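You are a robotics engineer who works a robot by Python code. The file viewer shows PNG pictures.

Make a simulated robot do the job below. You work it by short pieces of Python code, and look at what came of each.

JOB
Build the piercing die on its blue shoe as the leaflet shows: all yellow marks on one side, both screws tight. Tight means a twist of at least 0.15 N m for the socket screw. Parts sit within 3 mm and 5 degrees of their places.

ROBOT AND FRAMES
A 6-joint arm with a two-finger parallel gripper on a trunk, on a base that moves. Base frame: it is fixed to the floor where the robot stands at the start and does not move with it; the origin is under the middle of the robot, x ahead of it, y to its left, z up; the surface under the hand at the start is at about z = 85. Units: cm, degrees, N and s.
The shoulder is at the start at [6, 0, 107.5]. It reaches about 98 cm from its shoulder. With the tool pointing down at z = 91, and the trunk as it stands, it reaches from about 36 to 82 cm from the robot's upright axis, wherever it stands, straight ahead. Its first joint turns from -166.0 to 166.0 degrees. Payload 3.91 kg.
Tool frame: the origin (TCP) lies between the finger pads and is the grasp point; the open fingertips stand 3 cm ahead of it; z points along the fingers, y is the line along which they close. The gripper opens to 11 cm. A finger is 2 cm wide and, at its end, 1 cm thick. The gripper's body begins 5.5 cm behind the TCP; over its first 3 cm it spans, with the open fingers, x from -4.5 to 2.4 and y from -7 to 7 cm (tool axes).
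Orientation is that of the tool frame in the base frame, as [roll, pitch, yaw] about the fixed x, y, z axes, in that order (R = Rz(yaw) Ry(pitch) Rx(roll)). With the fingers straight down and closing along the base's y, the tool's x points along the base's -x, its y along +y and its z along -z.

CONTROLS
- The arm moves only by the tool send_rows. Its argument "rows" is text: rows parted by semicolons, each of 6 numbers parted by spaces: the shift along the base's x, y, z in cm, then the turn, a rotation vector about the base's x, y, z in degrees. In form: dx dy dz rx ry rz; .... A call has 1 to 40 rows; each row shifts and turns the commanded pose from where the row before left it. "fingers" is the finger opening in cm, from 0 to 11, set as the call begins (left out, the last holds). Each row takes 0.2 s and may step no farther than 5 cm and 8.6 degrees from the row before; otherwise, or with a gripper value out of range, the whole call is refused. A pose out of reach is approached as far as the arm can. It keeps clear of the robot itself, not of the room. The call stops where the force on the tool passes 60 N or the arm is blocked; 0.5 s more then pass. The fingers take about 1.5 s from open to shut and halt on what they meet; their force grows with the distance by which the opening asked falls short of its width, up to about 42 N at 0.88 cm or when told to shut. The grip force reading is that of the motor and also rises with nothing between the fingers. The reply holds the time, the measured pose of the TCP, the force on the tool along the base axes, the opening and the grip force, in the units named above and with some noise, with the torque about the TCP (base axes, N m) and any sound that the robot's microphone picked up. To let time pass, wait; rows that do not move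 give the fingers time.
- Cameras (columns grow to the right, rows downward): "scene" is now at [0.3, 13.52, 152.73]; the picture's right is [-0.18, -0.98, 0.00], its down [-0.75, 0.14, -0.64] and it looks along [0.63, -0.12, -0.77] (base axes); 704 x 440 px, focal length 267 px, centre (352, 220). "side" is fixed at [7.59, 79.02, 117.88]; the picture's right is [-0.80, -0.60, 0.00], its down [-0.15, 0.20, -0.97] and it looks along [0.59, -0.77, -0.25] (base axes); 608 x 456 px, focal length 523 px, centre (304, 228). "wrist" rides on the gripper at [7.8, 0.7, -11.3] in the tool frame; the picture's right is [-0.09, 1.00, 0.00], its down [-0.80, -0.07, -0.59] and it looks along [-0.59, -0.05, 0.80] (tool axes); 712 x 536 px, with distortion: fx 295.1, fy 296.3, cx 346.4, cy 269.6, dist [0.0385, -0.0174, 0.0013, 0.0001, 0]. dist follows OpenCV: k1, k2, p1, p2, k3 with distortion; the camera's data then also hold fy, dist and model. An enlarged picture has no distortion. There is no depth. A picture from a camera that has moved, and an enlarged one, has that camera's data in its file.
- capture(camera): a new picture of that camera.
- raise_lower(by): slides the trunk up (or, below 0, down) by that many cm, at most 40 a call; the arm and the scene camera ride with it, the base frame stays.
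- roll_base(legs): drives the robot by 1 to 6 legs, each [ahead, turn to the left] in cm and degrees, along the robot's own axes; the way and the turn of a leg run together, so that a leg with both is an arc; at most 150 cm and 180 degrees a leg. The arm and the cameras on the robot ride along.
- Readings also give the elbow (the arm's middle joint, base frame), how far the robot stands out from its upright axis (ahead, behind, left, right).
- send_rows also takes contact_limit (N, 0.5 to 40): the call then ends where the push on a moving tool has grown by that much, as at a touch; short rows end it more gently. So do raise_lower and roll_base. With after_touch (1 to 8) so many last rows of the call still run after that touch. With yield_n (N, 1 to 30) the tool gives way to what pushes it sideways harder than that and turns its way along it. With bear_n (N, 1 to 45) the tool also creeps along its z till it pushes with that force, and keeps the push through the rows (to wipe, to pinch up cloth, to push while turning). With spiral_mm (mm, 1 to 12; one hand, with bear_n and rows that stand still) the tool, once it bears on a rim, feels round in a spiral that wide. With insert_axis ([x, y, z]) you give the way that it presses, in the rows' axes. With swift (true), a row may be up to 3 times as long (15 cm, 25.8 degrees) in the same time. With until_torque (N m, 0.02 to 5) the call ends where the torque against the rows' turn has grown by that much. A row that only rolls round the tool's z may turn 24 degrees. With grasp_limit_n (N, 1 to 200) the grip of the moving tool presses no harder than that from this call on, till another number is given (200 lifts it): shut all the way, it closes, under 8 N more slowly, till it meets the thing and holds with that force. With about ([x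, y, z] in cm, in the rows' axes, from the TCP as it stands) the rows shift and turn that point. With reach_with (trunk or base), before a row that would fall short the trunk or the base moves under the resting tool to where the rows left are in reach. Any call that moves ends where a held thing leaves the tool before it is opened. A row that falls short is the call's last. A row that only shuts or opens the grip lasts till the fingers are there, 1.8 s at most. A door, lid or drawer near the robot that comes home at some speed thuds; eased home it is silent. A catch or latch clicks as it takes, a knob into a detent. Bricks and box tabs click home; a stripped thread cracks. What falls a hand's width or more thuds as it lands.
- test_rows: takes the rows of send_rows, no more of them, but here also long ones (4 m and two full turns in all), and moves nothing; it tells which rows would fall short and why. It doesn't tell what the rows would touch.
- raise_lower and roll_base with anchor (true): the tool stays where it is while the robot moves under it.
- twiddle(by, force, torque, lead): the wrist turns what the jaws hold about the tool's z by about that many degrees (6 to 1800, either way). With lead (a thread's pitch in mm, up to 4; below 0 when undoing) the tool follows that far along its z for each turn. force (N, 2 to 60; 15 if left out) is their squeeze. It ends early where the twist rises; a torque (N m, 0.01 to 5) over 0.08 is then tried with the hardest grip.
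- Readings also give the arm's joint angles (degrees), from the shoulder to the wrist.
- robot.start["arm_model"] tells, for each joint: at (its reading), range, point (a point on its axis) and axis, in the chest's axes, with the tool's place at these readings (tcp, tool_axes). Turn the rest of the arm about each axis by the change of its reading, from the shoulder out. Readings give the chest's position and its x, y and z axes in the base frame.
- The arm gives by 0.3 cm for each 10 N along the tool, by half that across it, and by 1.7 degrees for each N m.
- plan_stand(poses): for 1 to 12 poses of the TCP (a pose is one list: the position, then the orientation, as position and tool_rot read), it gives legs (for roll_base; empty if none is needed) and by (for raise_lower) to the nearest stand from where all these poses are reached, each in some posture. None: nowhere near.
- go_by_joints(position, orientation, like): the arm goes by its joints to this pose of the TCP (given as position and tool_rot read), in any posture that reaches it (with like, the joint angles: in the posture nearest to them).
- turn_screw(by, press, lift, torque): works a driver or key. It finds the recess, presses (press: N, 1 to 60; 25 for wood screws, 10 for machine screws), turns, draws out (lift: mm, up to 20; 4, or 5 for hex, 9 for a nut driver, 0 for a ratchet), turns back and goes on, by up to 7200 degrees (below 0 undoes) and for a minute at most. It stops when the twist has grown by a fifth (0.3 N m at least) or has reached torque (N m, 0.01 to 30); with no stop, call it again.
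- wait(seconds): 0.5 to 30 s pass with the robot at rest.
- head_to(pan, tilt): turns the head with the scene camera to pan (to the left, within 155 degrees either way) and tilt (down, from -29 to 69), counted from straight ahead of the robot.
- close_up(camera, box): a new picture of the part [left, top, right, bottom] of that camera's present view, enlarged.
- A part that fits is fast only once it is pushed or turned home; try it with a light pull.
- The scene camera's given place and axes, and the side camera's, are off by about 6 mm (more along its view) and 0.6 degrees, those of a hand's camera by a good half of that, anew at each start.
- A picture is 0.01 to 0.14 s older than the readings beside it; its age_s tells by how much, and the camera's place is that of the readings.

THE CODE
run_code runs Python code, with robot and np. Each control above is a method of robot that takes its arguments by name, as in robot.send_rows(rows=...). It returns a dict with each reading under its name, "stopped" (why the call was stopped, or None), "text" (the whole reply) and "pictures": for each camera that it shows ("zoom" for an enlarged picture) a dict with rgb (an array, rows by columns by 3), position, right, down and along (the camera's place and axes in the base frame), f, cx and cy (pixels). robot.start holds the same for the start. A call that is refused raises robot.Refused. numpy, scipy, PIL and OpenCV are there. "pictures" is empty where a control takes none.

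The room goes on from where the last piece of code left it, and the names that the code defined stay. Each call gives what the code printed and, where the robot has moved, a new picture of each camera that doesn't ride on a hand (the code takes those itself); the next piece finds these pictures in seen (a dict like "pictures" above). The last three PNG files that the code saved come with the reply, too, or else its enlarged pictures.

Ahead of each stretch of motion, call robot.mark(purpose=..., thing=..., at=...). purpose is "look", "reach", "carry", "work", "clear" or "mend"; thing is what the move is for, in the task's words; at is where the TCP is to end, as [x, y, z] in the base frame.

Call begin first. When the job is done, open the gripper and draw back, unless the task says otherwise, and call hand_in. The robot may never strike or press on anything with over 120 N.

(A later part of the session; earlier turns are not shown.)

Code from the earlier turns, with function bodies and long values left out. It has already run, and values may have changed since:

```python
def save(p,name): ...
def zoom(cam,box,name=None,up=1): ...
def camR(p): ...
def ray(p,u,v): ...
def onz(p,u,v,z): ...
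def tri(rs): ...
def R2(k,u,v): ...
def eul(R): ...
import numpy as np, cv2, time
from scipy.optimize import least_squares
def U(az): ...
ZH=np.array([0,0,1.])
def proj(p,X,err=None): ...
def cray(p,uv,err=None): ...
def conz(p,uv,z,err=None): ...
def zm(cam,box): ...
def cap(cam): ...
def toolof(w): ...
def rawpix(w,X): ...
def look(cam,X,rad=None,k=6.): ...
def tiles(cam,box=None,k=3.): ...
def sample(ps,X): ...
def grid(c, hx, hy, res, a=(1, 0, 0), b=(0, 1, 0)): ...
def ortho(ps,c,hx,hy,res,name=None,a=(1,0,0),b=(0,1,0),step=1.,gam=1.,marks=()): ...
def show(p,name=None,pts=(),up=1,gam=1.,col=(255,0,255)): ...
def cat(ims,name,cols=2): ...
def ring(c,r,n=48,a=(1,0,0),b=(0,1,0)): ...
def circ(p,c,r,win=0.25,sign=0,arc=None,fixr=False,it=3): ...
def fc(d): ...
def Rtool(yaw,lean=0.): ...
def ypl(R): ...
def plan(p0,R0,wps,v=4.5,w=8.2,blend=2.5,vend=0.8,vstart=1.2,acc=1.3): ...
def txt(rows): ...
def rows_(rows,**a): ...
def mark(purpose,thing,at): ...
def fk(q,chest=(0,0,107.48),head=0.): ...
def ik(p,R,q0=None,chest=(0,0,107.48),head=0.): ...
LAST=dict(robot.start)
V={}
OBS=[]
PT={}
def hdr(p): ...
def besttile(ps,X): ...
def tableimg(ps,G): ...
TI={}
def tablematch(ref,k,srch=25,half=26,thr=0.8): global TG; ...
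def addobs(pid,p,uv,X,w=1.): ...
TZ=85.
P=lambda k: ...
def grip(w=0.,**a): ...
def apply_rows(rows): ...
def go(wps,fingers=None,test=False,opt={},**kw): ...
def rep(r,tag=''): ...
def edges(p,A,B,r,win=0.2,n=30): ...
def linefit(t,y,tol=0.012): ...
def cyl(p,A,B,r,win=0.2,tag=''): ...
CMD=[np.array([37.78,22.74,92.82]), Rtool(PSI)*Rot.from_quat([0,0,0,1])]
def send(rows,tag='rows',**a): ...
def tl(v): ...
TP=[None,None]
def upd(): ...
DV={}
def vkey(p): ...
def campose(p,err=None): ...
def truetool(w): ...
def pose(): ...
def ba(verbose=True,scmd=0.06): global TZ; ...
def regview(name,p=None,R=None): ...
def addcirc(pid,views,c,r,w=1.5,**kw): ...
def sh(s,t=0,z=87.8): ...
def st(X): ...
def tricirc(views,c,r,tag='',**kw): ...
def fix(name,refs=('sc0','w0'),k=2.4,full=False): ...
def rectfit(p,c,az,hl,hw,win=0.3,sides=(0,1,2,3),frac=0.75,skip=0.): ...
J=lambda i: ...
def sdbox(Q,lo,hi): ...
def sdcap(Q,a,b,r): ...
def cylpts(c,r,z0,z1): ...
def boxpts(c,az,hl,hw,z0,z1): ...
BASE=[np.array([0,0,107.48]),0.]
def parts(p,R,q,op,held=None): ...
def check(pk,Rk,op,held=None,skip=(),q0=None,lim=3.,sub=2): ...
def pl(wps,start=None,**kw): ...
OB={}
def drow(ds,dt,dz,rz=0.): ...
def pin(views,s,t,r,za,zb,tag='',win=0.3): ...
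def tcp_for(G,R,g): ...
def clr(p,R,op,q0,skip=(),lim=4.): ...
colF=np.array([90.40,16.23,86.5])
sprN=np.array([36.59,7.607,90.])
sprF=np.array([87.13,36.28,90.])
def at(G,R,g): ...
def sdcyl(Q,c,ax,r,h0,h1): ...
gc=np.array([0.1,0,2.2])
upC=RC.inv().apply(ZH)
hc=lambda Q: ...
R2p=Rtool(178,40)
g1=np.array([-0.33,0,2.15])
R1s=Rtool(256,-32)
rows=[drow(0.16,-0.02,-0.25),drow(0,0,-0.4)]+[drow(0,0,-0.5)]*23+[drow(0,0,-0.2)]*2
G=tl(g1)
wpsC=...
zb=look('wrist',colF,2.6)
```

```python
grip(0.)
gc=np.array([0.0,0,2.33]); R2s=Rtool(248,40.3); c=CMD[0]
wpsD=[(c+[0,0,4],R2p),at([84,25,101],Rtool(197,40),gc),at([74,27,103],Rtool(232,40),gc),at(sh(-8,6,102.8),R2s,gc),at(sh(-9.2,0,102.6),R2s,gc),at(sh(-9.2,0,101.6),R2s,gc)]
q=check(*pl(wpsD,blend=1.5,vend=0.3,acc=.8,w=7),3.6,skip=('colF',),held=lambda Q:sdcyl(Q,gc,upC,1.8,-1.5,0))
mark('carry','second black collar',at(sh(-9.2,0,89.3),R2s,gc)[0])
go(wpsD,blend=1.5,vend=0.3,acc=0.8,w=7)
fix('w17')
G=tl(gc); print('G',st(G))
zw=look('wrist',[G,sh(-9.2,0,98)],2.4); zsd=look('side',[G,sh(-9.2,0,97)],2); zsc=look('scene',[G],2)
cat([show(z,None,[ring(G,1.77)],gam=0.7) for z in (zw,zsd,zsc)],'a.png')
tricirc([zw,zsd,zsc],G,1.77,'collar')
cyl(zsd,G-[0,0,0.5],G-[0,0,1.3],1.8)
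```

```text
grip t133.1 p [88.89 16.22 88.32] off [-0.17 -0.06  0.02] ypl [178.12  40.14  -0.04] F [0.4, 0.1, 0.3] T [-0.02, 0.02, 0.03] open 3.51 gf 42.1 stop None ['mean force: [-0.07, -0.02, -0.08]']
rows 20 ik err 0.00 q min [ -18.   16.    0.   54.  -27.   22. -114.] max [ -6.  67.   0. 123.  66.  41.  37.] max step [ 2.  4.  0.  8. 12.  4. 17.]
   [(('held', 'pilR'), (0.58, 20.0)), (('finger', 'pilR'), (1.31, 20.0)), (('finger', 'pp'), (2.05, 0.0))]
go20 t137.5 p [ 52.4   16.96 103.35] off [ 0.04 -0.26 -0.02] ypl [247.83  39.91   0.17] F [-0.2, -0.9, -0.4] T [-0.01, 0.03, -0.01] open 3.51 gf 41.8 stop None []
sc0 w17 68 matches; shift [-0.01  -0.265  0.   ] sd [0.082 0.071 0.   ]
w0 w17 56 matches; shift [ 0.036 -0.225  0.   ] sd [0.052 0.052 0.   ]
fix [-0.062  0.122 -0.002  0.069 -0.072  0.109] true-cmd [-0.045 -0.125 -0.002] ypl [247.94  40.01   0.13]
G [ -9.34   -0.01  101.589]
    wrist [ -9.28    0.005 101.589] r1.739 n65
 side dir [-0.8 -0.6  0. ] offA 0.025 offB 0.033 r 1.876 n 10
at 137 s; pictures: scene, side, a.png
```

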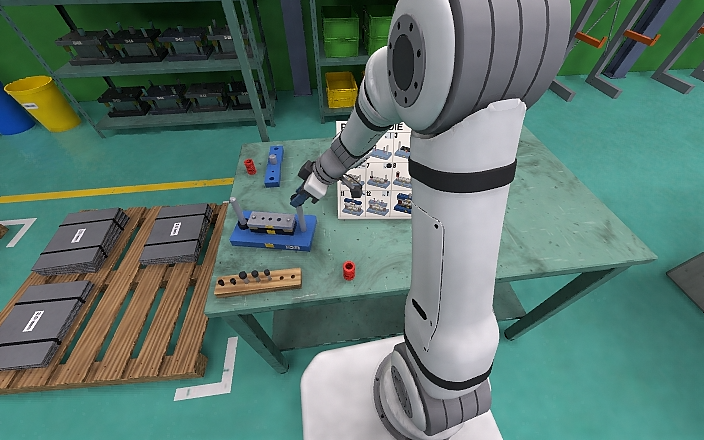

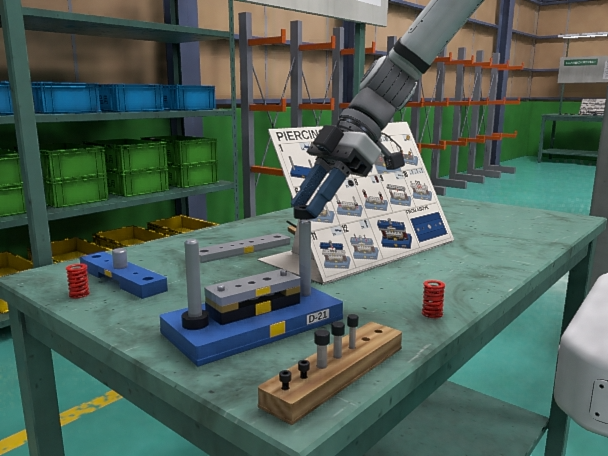

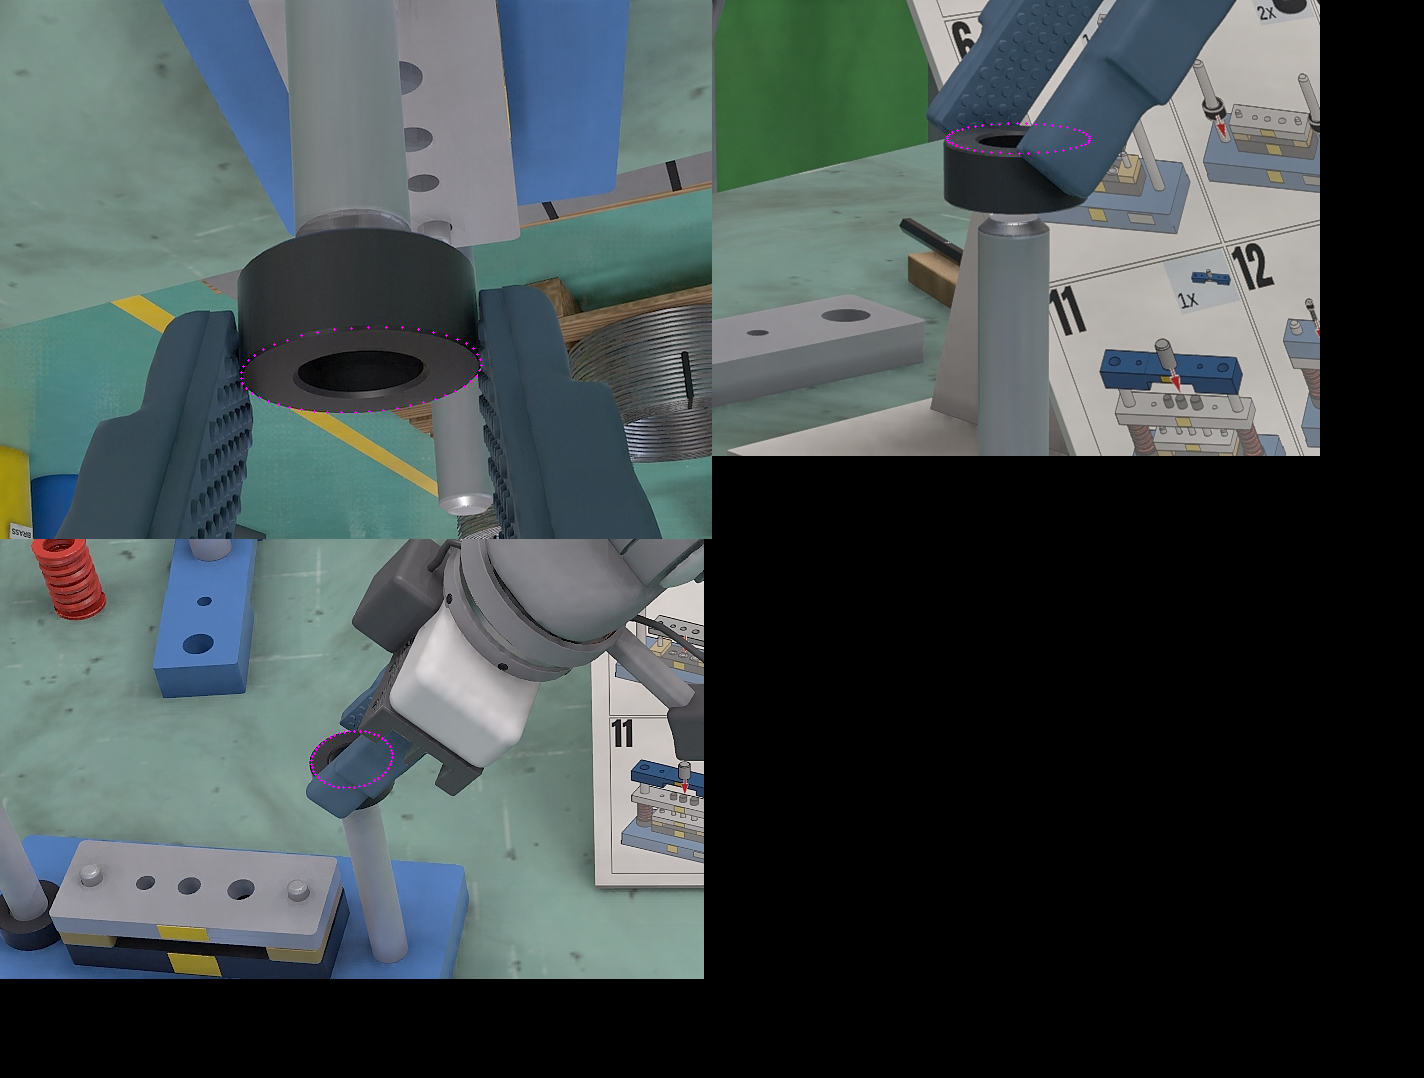

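```python
rows=[drow(0.09,0.0,-0.25),drow(0,0,-0.4)]+[drow(0,0,-0.5)]*22+[drow(0,0,-0.35),drow(0,0,-0.2),drow(0,0,-0.2)]
r=send(rows,contact_limit=10)
upd(); G=tl(gc); print('G',st(G))
cat([show(look('side',[G,sh(-9.2,0,100)],3),gam=0.7),show(look('wrist',G,3),gam=0.7)],'a.png')
```

```text
rows27 t143.2 p [52.39 17.16 91.07] off [-0.   -0.15  0.1 ] ypl [247.8   39.86   0.04] F [0.7, -3.5, 1.0] T [-0.06, 0.02, 0.01] open 3.51 gf 41.9 stop None []
G [-9.268  0.041 89.286]
at 143 s; pictures: scene, side, a.png
```

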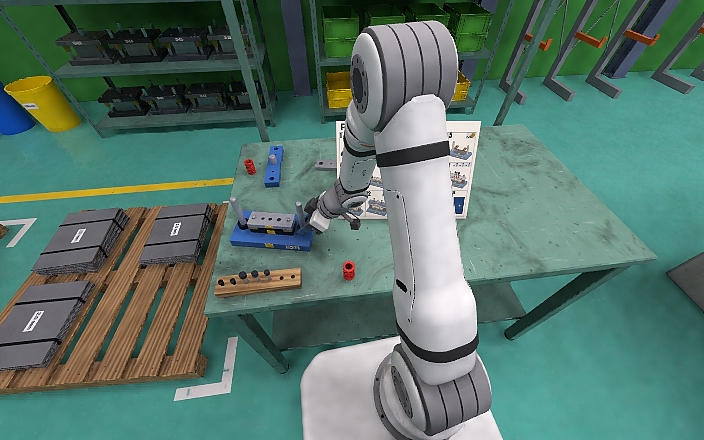

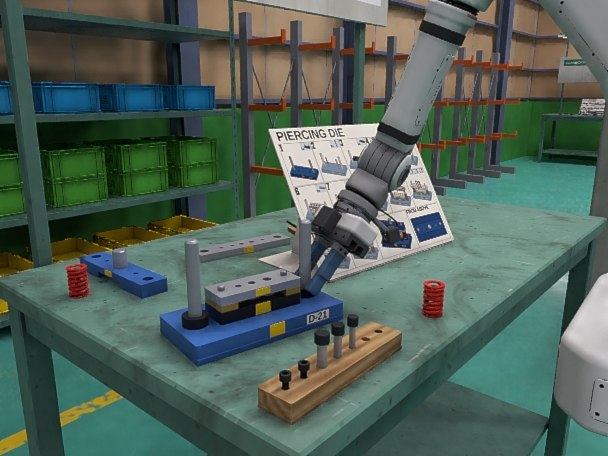

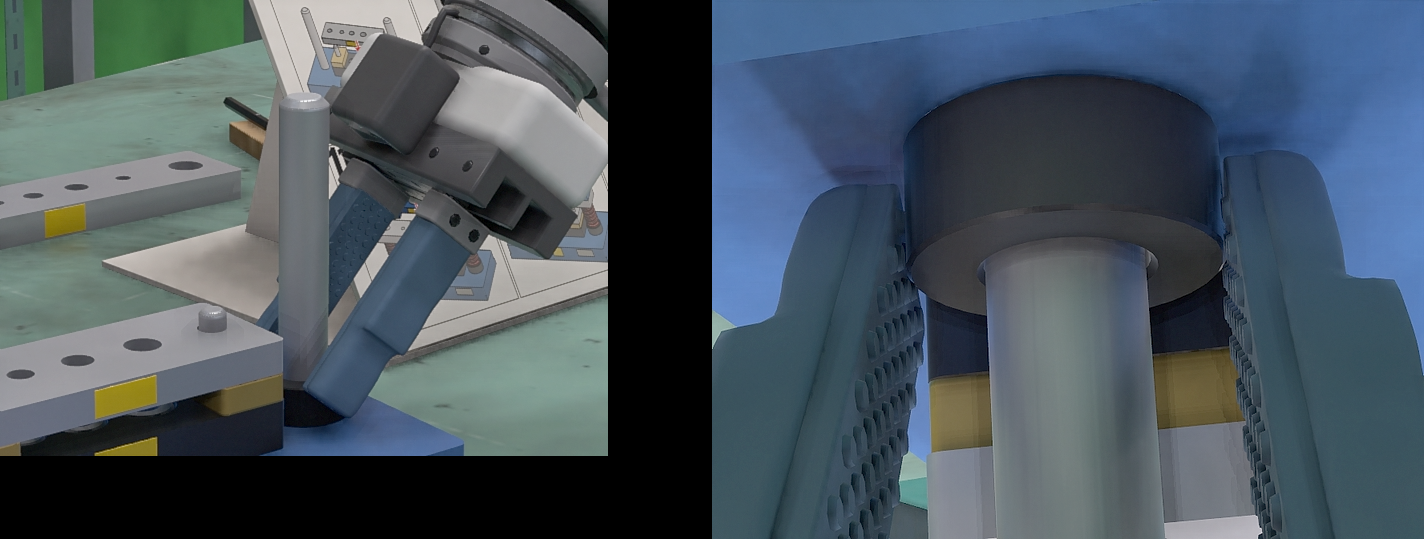

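```python
OB['colR']=cylpts(sh(-9.2),1.8,87.8,89.3); OB.pop('colF')
RS=Rtool(250)
wpsA=[at(sh(-13.0,-0.4,92.5),R2s,gc),at([43,11,95],Rtool(250,15),gc),(sprN+[0,0,5.5],RS),(sprN+[0,0,0.95],RS)]
q=check(*pl(wpsA,blend=1.5,vend=0.5,acc=1.),5.0)
hs=lambda Q:sdcyl(Q,np.array([0,0,1.]),np.array([0,0,-1.]),1.6,-5,0)
wpsB=[(sprN+[0,0,5],RS),(sh(-10,-6,106.8),RS),(sh(-9.2,0,107),RS),(sh(-9.2,0,106.1),RS)]
q=check(*pl(wpsB,start=wpsA[-1],blend=1.2,vend=0.3,acc=.8),3.2,held=hs,q0=q,skip=('sprN',))
print(robot.test_rows(rows=txt(plan(CMD[0],CMD[1],wpsA+wpsB,blend=0.5)[0][:40]))['text'])
```

```text
rows 11 ik err 0.00 q min [ -14.   10.    0.  126.   -0.   21. -144.] max [ -3.  32.   0. 143.  90.  36. -56.] max step [ 3.  5.  0.  3. 19.  5. 19.]
   [(('finger', 'shoe'), (0.35, 0.0)), (('finger', 'colR'), (0.71, 0.0)), (('box', 'pilR'), (0.91, 0.0)), (('finger', 'sprN'), (0.91, 9.0)), (('finger', 'die'), (1.07, 0.0)), (('finger', 'spacers'), (1.16, 0.0)), (('finger', 'pilR'), (1.6, 0.0)), (('finger', 'strip'), (1.61, 0.0)), (('body', 'pilR'), (2.26, 0.0)), (('finger', 'dowR'), (2.91, 0.0))]
rows 12 ik err 0.00 q min [-25.   9.   0. 103.  -0.  21. -56.] max [-14.  20.   0. 143.   0.  58. -45.] max step [3. 3. 0. 7. 0. 6. 3.]
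   [(('held', 'pilR'), (0.58, 12.0))]
every row is in reach
at 143 s; pictures: scene, side
```

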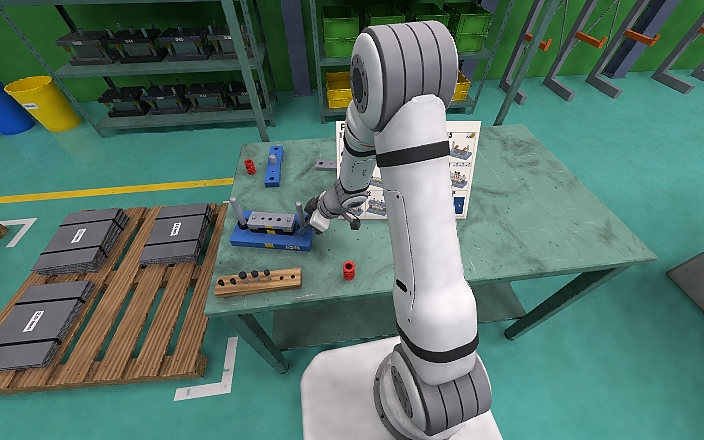

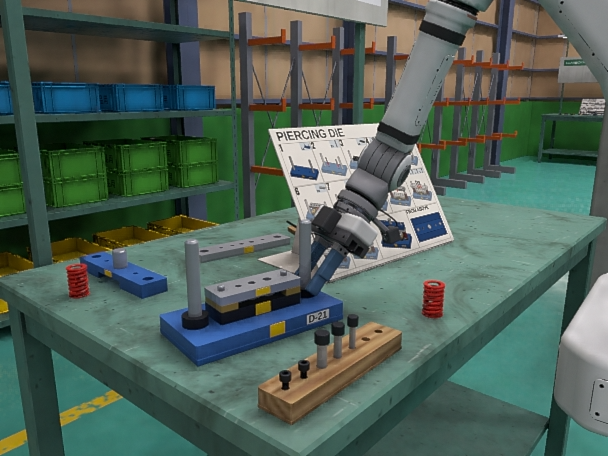

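```python
mark('clear','second black collar',wpsA[0][0])
send([drow(-0.05,0,0.1),[0,0,0,0,0,0]],fingers=5.0)
mark('reach','red spring',wpsA[-1][0])
go(wpsA,blend=1.5,vend=0.5,acc=1.,w=6)
p,R=upd(); zb=look('wrist',sprN,2.4); d=circ(zb,sprN,0.95,win=0.3); rel=R.inv().apply(d['c']-p); print(fc(d),rel)
assert abs(rel[0])<0.3 and abs(rel[1])<0.3
grip(0.)
mark('carry','red spring',sh(-9.2,0,95.3))
o=-RS.apply([rel[0],0,0])
wpsB=[(sprN+[0,0,5],RS),(sh(-10,-6,106.8),RS),(sh(-9.2,0,107)+o,RS),(sh(-9.2,0,106.1)+o,RS)]
go(wpsB,blend=1.2,vend=0.3,acc=.8)
fix('w18')
G=tl([rel[0],0,rel[2]]); print('G',st(G))
zw=look('wrist',[G,sh(-9.2,0,98)],2.0); zsd=look('side',[G,sh(-9.2,0,97)],2); zsc=look('scene',[G-[0,0,4]],2)
cat([show(z,None,[ring(G,1.6),ring(G-[0,0,5],1.6)],gam=0.8) for z in (zw,zsd,zsc)],'a.png')
tricirc([zw],G,0.95,'spring')
cyl(zsd,G-[0,0,4.7],G-[0,0,4.95],1.6)
```

```text
rows2 t144.0 p [52.36 17.14 91.19] off [-0.02 -0.11  0.11] ypl [247.78  40.5    0.13] F [-0.2, 0.7, -0.5] T [-0.03, 0.0, 0.02] open 4.98 gf 0.0 stop None []
go13 t146.9 p [36.48  7.55 91.11] off [-0.11 -0.06  0.16] ypl [250.06  -0.19  -0.02] F [1.1, 0.5, 0.0] T [-0.01, 0.0, -0.01] open 4.98 gf 0.0 stop None []
[36.683  7.602 90.   ] r0.961 n89 e0.004 [-0.125 -0.171  1.114]
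grip t148.3 p [36.57  7.54 91.16] off [-0.02 -0.07  0.21] ypl [250.02  -0.15  -0.01] F [-0.9, 0.2, 2.1] T [0.02, 0.07, -0.01] open 3.19 gf 42.4 stop None ['mean force: [-0.14, 0.08, 0.22]']
go12 t151.2 p [ 53.01  18.36 106.03] off [ 0.12 -0.14 -0.06] ypl [250.    -0.19  -0.07] F [-0.4, -0.6, -0.6] T [-0.01, -0.02, 0.0] open 3.19 gf 42.2 stop None []
sc0 w18 68 matches; shift [ 0.063 -0.014  0.   ] sd [0.021 0.018 0.   ]
w0 w18 65 matches; shift [ 0.055 -0.005  0.   ] sd [0.055 0.042 0.   ]
fix [-0.013 -0.014  0.006  0.014  0.049  0.058] true-cmd [ 0.09 -0.15 -0.06] ypl [250.05  -0.2   -0.02]
G [ -9.323   0.127 104.924]
    wrist [ -9.345   0.13  104.924] r0.959 n82
 side dir [-0.8 -0.6  0. ] offA -0.017 offB -0.036 r 1.600 n 30
at 151 s; pictures: scene, side, a.png
```

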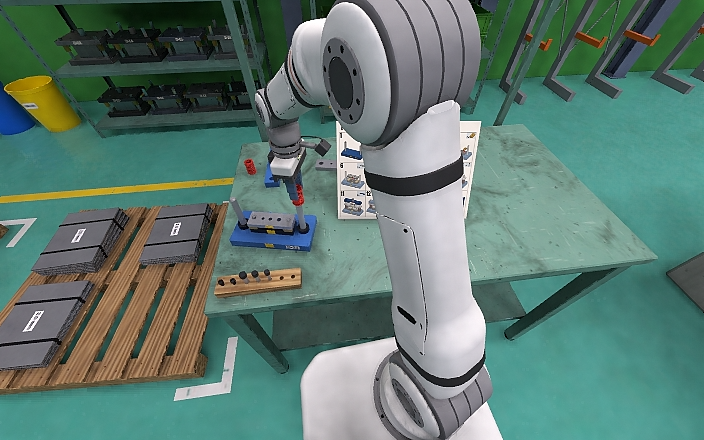

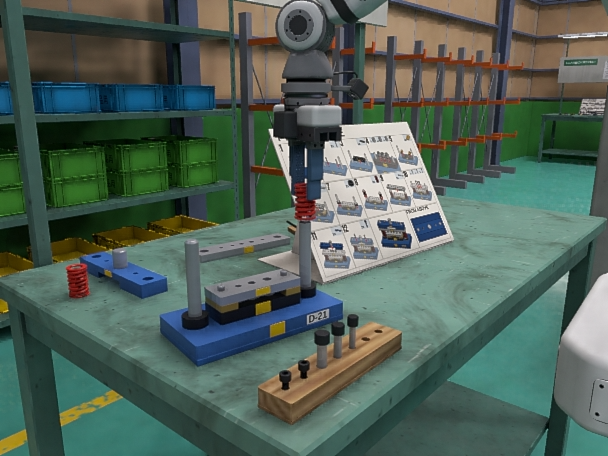

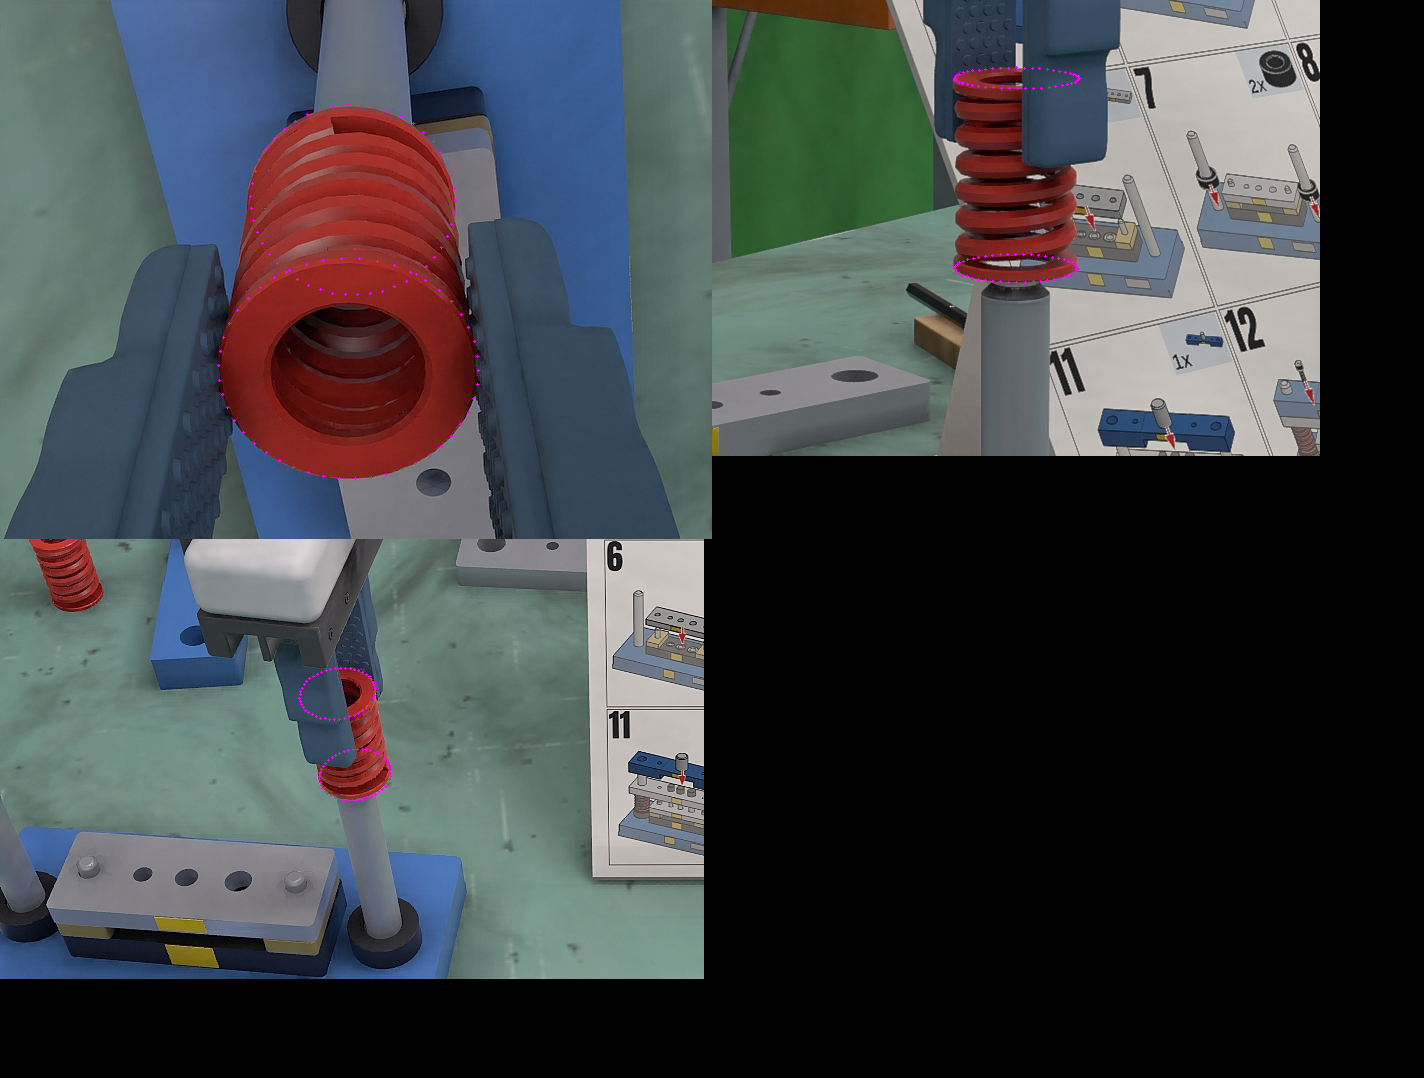

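```python
rows=[drow(0.11,-0.12,-0.2),drow(0,0,-0.35)]+[drow(0,0,-0.5)]*19+[drow(0,0,-0.35),drow(0,0,-0.2),drow(0,0,-0.2)]
r=send(rows,contact_limit=8)
upd(); G=tl([rel[0],0,rel[2]]); print('G',st(G))
cat([show(look('side',[G-[0,0,5],sh(-9.2,0,100)],3),gam=0.7),show(look('wrist',G,3),gam=0.7)],'a.png')
```

```text
rows24 t156.3 p [52.92 18.47 95.49] off [ 0.12 -0.17  0.19] ypl [250.    -0.13  -0.18] F [1.4, -1.4, 1.2] T [-0.01, -0.06, -0.04] open 3.19 gf 42.0 stop None []
G [-9.219  0.043 94.37 ]
at 156 s; pictures: scene, side, a.png
```

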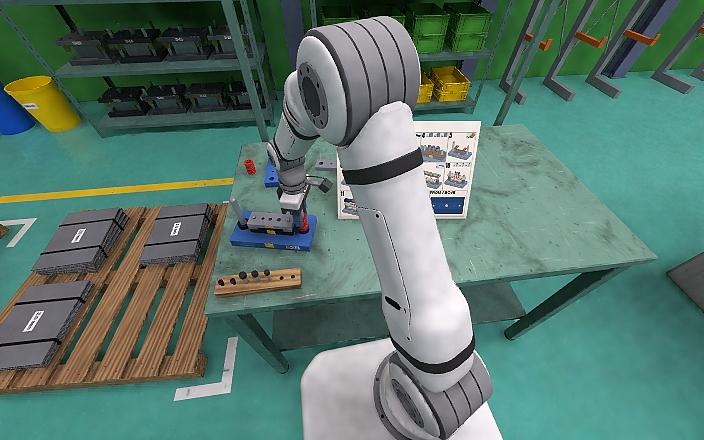

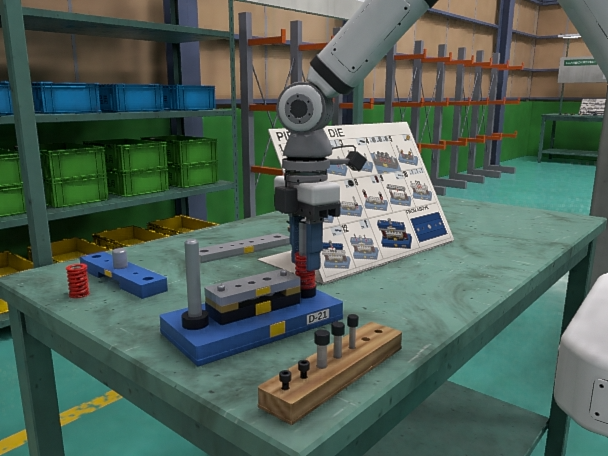

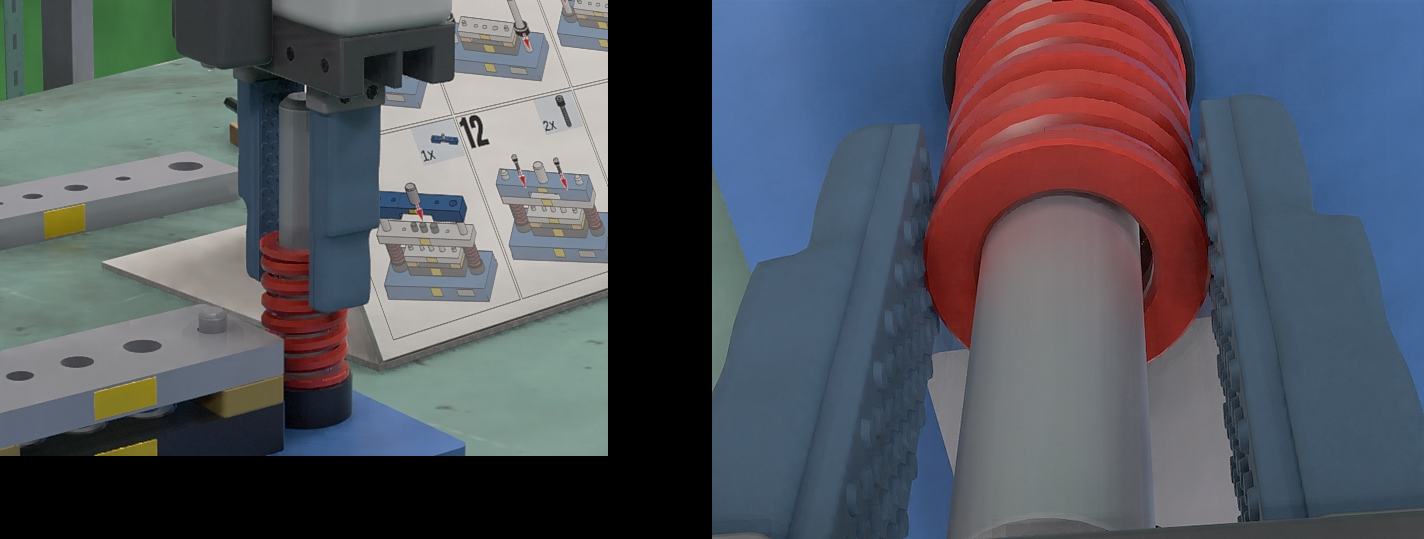

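```python
mark('clear','red spring',sh(-9.2,0,103.8))
grip(4.8)
OB['sprR']=cylpts(sh(-9.2),1.6,89.3,94.3); OB.pop('sprN')
c=CMD[0]
wps=[([c[0],c[1],104.0],RS),([66,29,104],Rtool(222,12))]
q=check(*pl(wps,blend=1.5),4.8)
R3=Rtool(200,24); g3=np.array([0.3,0,1.2])
mark('reach','second red spring',at(sprF,R3,g3)[0])
go(wps,blend=1.5)
p0,R0_=pose()
r=robot.roll_base(legs=[[7.5,0]]); print(r['text'])
p1,R1_=pose(); print(p1-p0,ypl(R1_),ypl(R0_))
```

```text
grip t156.8 p [52.84 18.57 95.38] off [ 0.03 -0.07  0.08] ypl [250.11  -0.18  -0.07] F [0.2, 0.0, -0.2] T [-0.01, -0.03, 0.02] open 4.84 gf 0.1 stop None ['mean force: [0.37, -0.51, 0.34]']
rows 9 ik err 0.00 q min [-25.  23.   0.  78.  -0.  42. -48.] max [-22.  38.   0. 109.   4.  54. -20.] max step [1. 4. 0. 7. 2. 5. 7.]
   [(('finger', 'sprR'), (0.7, 1.0)), (('finger', 'pilR'), (1.08, 3.5)), (('body', 'pilR'), (1.28, 0.0)), (('finger', 'strip'), (1.52, 0.0)), (('box', 'pilR'), (2.0, 0.0)), (('finger', 'spacers'), (2.29, 0.0))]
go9 t159.1 p [ 66.05  28.99 103.9 ] off [ 0.05 -0.01 -0.11] ypl [222.18  11.75   0.18] F [0.2, -1.4, 0.3] T [-0.01, 0.03, -0.02] open 4.84 gf 0.0 stop None []
clock: 160.6
position: [73.85, 29.0, 103.84]
tool_rot: [179.8, 11.9, -137.8]
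contact_force: [0.7, 1.0, -0.7]
ft_torque: [-0.03, 0.03, -0.02]
opening: 4.84
gripper_force: 0.0
joint angles: [-24.6, 38.1, 0.0, 77.7, 4.6, 53.1, -20.1]
elbow: [39.08, 11.51, 136.74]
trunk travel left (down, up): [-50.0, 11.0]
robot x, y, heading: [7.61, 0.13, -0.2]
stands out: [70.7, 26.0, 33.9, 26.3]
chest position: [7.84, 0.05, 107.52]
chest axes: [[1.0, 0.0, -0.0005], [0.0, 1.0, -0.0001], [0.0005, 0.0001, 1.0]]
head pan, tilt: [-10.5, 50.1]
[ 7.771 -0.207  0.025] (np.float64(222.1619014280475), np.float64(11.774304229922501), np.float64(0.12196575629761035)) (np.float64(222.17633118888125), np.float64(11.751278099823447), np.float64(0.18388607138042687))
at 161 s; pictures: scene, side
```

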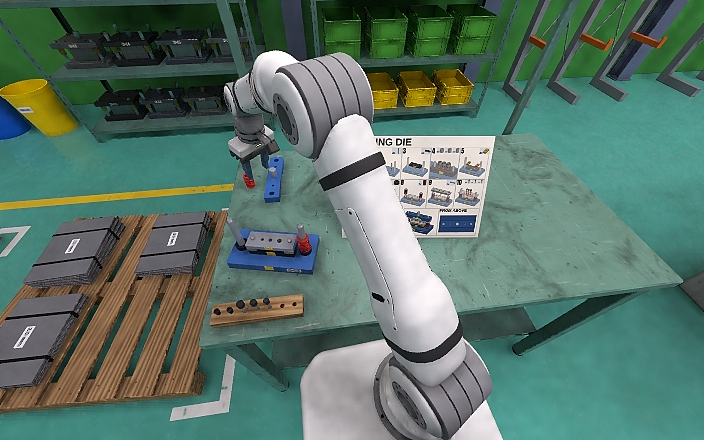

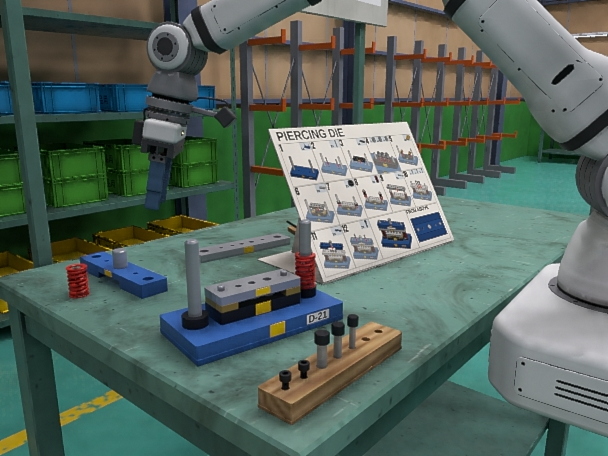

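```python
LAST.clear(); LAST.update(r)
CMD[0]=CMD[0]+[7.8,0,0]; BASE[0]=np.array([7.8,0.03,107.5])
def vkey(p):
    if p['cam']=='wrist': return tuple(np.round(p['position'],2))+tuple(np.round(p['along'],3))
    if p['cam']=='scene' and p['position'][0]>5: return 'scene2'
    return None
fix('w19')
print(hdr(cap('scene')))
V['sc1']=tiles('scene',[200,140,500,340],k=5)
def fixscene(name):
    n0=len(OBS); tablematch('sc0',name); tablematch('w0',name); ob=OBS[n0:]
    X=np.array([conz(o[1],o[2],TZ) for o in ob[0::2]]); mine=ob[1::2]
    def f(d):
        DV['scene2']=d; o,R=campose(V[name][0])
        dc=np.array([[(q[2][0]-q[1]['cx'])/q[1]['f'],(q[2][1]-q[1]['cy'])/q[1]['f'],1] for q in mine])@R.T; dc/=np.linalg.norm(dc,axis=1,keepdims=True)
        e=np.cross(X-o,dc)/0.025; nn=np.linalg.norm(e,axis=1); e=(e*(np.sqrt(np.log1p((nn/1.5)**2))*1.5/(nn+1e-9))[:,None]).ravel()
        return np.r_[e,d/0.12]
    s=least_squares(f,np.zeros(6),x_scale=0.1); f(s.x); print(s.x); TI.pop(name,None)
    for o in ob[0::2]: PT.pop(o[0],None)
    del OBS[n0:]
fixscene('sc1')
zsc=look('scene',[sh(0,0,93)],2)
pin([look('side',[sh(9.2,0,94)],6),zsc],9.2,0.0,0.9,98.5,91,'pilL');pin([look('side',[sh(-9.2,0,94)],6),zsc],-9.2,0.0,0.9,98.7,95.5,'pilR')
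wpsA=[at(sprF+[-0.6,-0.3,4.5],R3,g3),at(sprF,R3,g3)]
q=check(*pl(wpsA,blend=1.5,vend=0.5,acc=1.),4.8)
up3=R3.inv().apply(ZH); hs=lambda Q:sdcyl(Q,g3,up3,1.6,-5,0)
R3s=Rtool(160,24)
wpsB=[at(sprF+[0,0,4],R3,g3),at([66,37,105.6],Rtool(165,24),g3),at(sh(9.2,0,105.8),R3s,g3),at(sh(9.2,0,105.1),R3s,g3)]
q=check(*pl(wpsB,start=wpsA[-1],blend=1.2,vend=0.3,acc=.8),3.2,held=hs,q0=q,skip=('sprF',))
q=check(*pl([at(sh(9.2,0,94.3),R3s,g3)],start=wpsB[-1]),4.6,q0=q,skip=('sprF',))
```

```text
sc0 w19 74 matches; shift [ 0.104 -0.191  0.   ] sd [0.039 0.045 0.   ]
w0 w19 29 matches; shift [ 0.075 -0.165  0.   ] sd [0.017 0.026 0.   ]
fix [-0.023  0.13  -0.05   0.061  0.05   0.057] true-cmd [-0.014 -0.066 -0.131] ypl [222.22  11.78   0.2 ]
{'position': array([  8.12,  13.53, 152.73]), 'right': array([-0.183, -0.983,  0.   ]), 'down': array([-0.754,  0.14 , -0.641]), 'along': array([ 0.631, -0.117, -0.767]), 'f': 266.6, 'cx': 352.0, 'cy': 220.0, 'age_s': 0.046, 'cam': 'scene'}
sc0 sc1 67 matches; shift [-0.005  0.006  0.   ] sd [0.008 0.013 0.   ]
w0 sc1 68 matches; shift [-0.001  0.006  0.   ] sd [0.012 0.012 0.   ]
[ 0.003 -0.012 -0.     0.003 -0.     0.001]
     side dir [-0.65 -0.76  0.  ] offA 0.002 offB 0.001 r 0.894 n 26
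     scene dir [ 0.41 -0.91  0.  ] offA 0.009 offB -0.005 r 0.906 n 29
pilL at 98.5 [9.194 0.007] at 91 [ 9.201 -0.005]
     side dir [-0.8 -0.6  0. ] offA 0.002 offB 0.008 r 0.898 n 19
     scene dir [ 0.11 -0.99  0.  ] offA -0.001 offB 0.008 r 0.901 n 20
pilR at 98.7 [-9.2   -0.003] at 95.5 [-9.209 -0.001]
rows 9 ik err 0.00 q min [-27.  38.   0.  48.  -4.  43. -20.] max [-25.  65.   0.  78.   4.  53.  10.] max step [1. 6. 0. 8. 3. 2. 8.]
   [(('finger', 'sprF'), (0.78, 9.0))]
rows 13 ik err 0.00 q min [-47.  25.   0.  48. -29.  42.   9.] max [-27.  65.   0.  98.  -4.  51.  85.] max step [ 3.  6.  0.  9.  5.  4. 12.]
   [(('held', 'pilL'), (0.58, 13.0))]
rows 6 ik err 0.00 q min [-47.  25.   0.  98. -36.  39.  85.] max [-47.  34.   0. 103. -29.  51.  95.] max step [0. 2. 0. 2. 2. 3. 3.]
   [(('finger', 'dowL'), (0.2, 6.0)), (('finger', 'strip'), (0.58, 6.0)), (('finger', 'pilL'), (1.41, 2.5)), (('body', 'pilL'), (1.57, 6.0)), (('finger', 'spacers'), (1.77, 6.0)), (('box', 'pilL'), (2.2, 6.0)), (('finger', 'die'), (2.77, 6.0))]
at 161 s; pictures: 649_zoom.png, 651_zoom.png, 653_zoom.png
```

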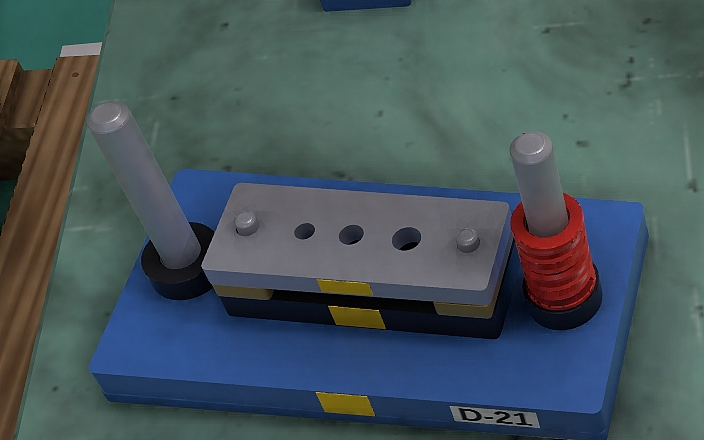

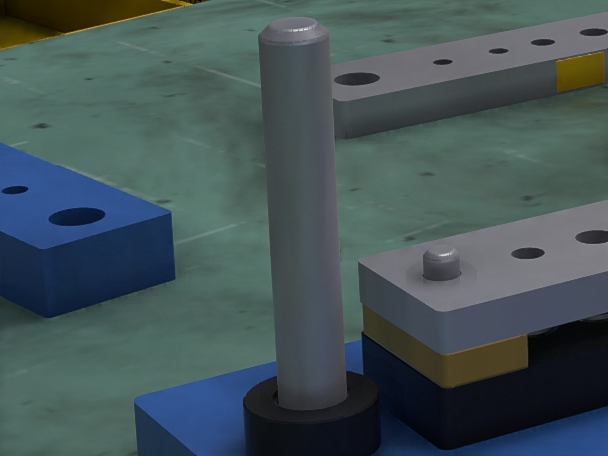

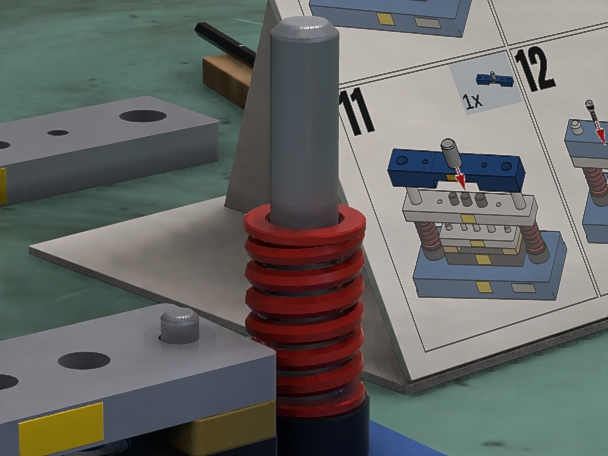

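```python
g3=np.array([-0.3,0,1.35]); R3s=Rtool(110,24); hs=lambda Q:sdcyl(Q,g3,up3,1.6,-5,0)
wpsA=[at(sprF+[-0.6,-0.3,4.5],R3,g3),at(sprF,R3,g3)]
q=check(*pl(wpsA,blend=1.5,vend=0.5,acc=1.),4.8)
def mkB(g3): return [at(sprF+[0,0,4],R3,g3),at([68,36,105.6],Rtool(135,24),g3),at(sh(9.2,0,105.8),R3s,g3),at(sh(9.2,0,105.1),R3s,g3)]
wpsB=mkB(g3)
q=check(*pl(wpsB,start=wpsA[-1],blend=1.2,vend=0.3,acc=.8),3.2,held=hs,q0=q,skip=('sprF',))
q=check(*pl([at(sh(9.2,0,94.3),R3s,g3)],start=wpsB[-1]),4.6,q0=q,skip=('sprF',))
go(wpsA,blend=1.5,vend=0.5,acc=1.)
p,R=upd(); zb=look('wrist',[sprF,sprF-[0,0,5]],2.0); d=circ(zb,sprF,0.95,win=0.3); rel=R.inv().apply(d['c']-p); print(fc(d),rel)
show(zb,'a.png',[ring(d['c'],1.6),ring(d['c']-[0,0,5],1.6)])
```

```text
rows 9 ik err 0.00 q min [-27.  38.   0.  51.  -4.  42. -20.] max [-25.  64.   0.  78.   4.  53.  10.] max step [1. 6. 0. 7. 3. 2. 8.]
   [(('finger', 'sprF'), (0.78, 9.0)), (('finger', 'top'), (2.95, 9.0))]
rows 17 ik err 0.00 q min [-48.  35.   0.  50. -26.  42.   9.] max [-27.  64.   0.  82.  -4.  76. 125.] max step [ 2.  4.  0.  5.  5.  5. 13.]
   [(('held', 'pilL'), (0.58, 17.0))]
rows 6 ik err 0.00 q min [-48.  35.   0.  82. -24.  65. 125.] max [-48.  42.   0.  87. -22.  76. 130.] max step [0. 2. 0. 2. 0. 3. 1.]
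   [(('finger', 'strip'), (0.93, 6.0)), (('finger', 'pilL'), (1.41, 2.5)), (('finger', 'dowL'), (1.55, 6.0)), (('body', 'pilL'), (1.72, 6.0)), (('finger', 'spacers'), (2.05, 6.0)), (('box', 'pilL'), (2.16, 6.0)), (('finger', 'die'), (2.91, 6.0))]
go9 t162.7 p [86.25 35.89 90.98] off [-0.1  -0.11 -0.13] ypl [200.15  23.83   0.11] F [-0.1, -0.7, 0.0] T [-0.05, -0.03, 0.01] open 4.84 gf 0.1 stop None []
[87.181 36.181 90.   ] r0.954 n84 e0.009 [-0.493 -0.05   1.287]
at 163 s; pictures: scene, side, a.png
```

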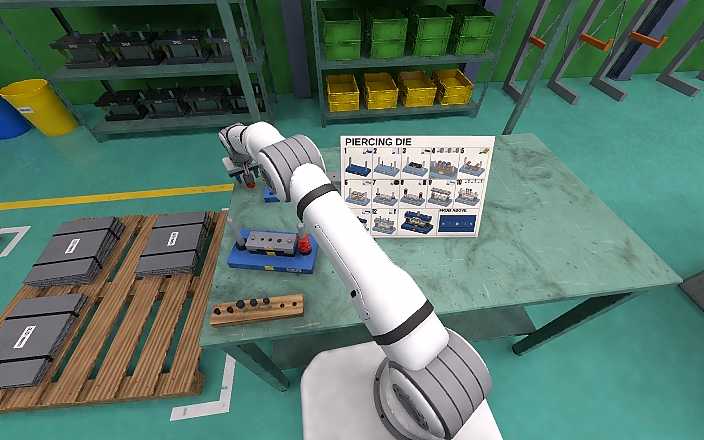

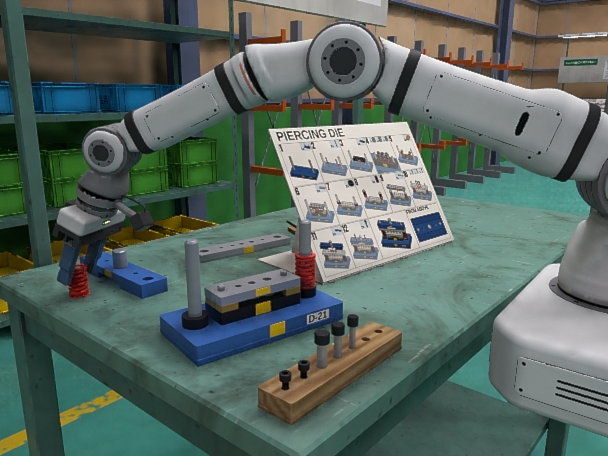

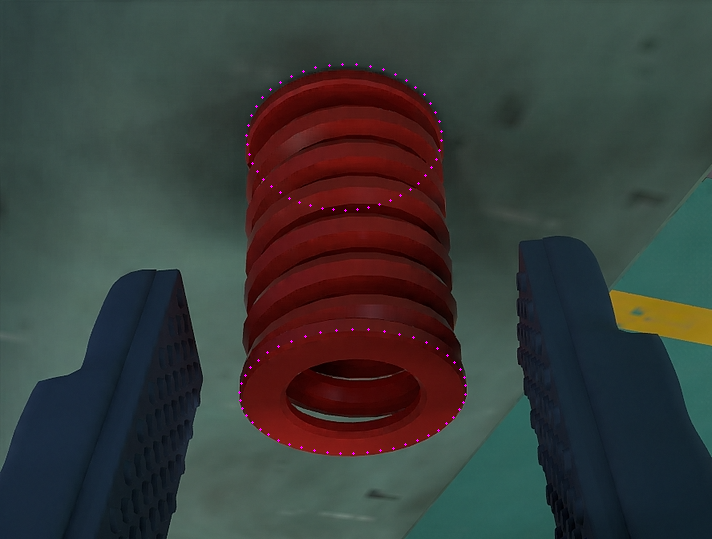

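```python
grip(0.)
g3=np.array([-0.49,0,1.27]); c=CMD[0]
wpsB=mkB(g3); wpsB[0]=(c+[0,0,4],R3)
mark('carry','second red spring',at(sh(9.2,0,94.3),R3s,g3)[0])
go(wpsB,blend=1.2,vend=0.3,acc=.8)
fix('w20')
G=tl(g3); print('G',st(G))
zw=look('wrist',[G,sh(9.2,0,98)],2.0); zsd=look('side',[G,sh(9.2,0,97)],2); zsc=look('scene',[G-[0,0,4]],2)
cat([show(z,None,[ring(G,1.6),ring(G-[0,0,5],1.6)],gam=0.8) for z in (zw,zsd,zsc)],'a.png')
tricirc([zw],G,0.95,'spring')
cyl(zsd,G-[0,0,4.7],G-[0,0,4.95],1.6); cyl(zw,G-[0,0,4.7],G-[0,0,4.95],1.6)
```

```text
grip t163.8 p [86.3  35.9  90.98] off [-0.06 -0.1  -0.13] ypl [200.14  23.81   0.15] F [0.1, -0.1, 0.1] T [0.0, 0.0, 0.0] open 3.12 gf 41.7 stop None ['mean force: [-0.07, -0.14, 0.02]']
go17 t167.7 p [ 57.48  37.22 105.93] off [-0.17  0.   -0.13] ypl [110.23  23.83   0.24] F [-0.4, 0.6, -0.7] T [0.0, 0.01, 0.01] open 3.12 gf 42.4 stop None []
sc0 w20 68 matches; shift [-0.033  0.     0.   ] sd [0.017 0.021 0.   ]
w0 w20 58 matches; shift [-0.037 -0.017  0.   ] sd [0.018 0.018 0.   ]
fix [ 0.06   0.039 -0.005 -0.027  0.014 -0.033] true-cmd [-0.119  0.034 -0.134] ypl [110.19  23.85   0.22]
G [  9.208  -0.122 104.962]
    wrist [  9.134  -0.082 104.962] r1.043 n78
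 side dir [-0.65 -0.76  0.  ] offA 0.017 offB 0.017 r 1.606 n 30
 wrist dir [-0.96 -0.28  0.  ] offA 0.007 offB 0.002 r 1.616 n 30
at 168 s; pictures: scene, side, a.png
```

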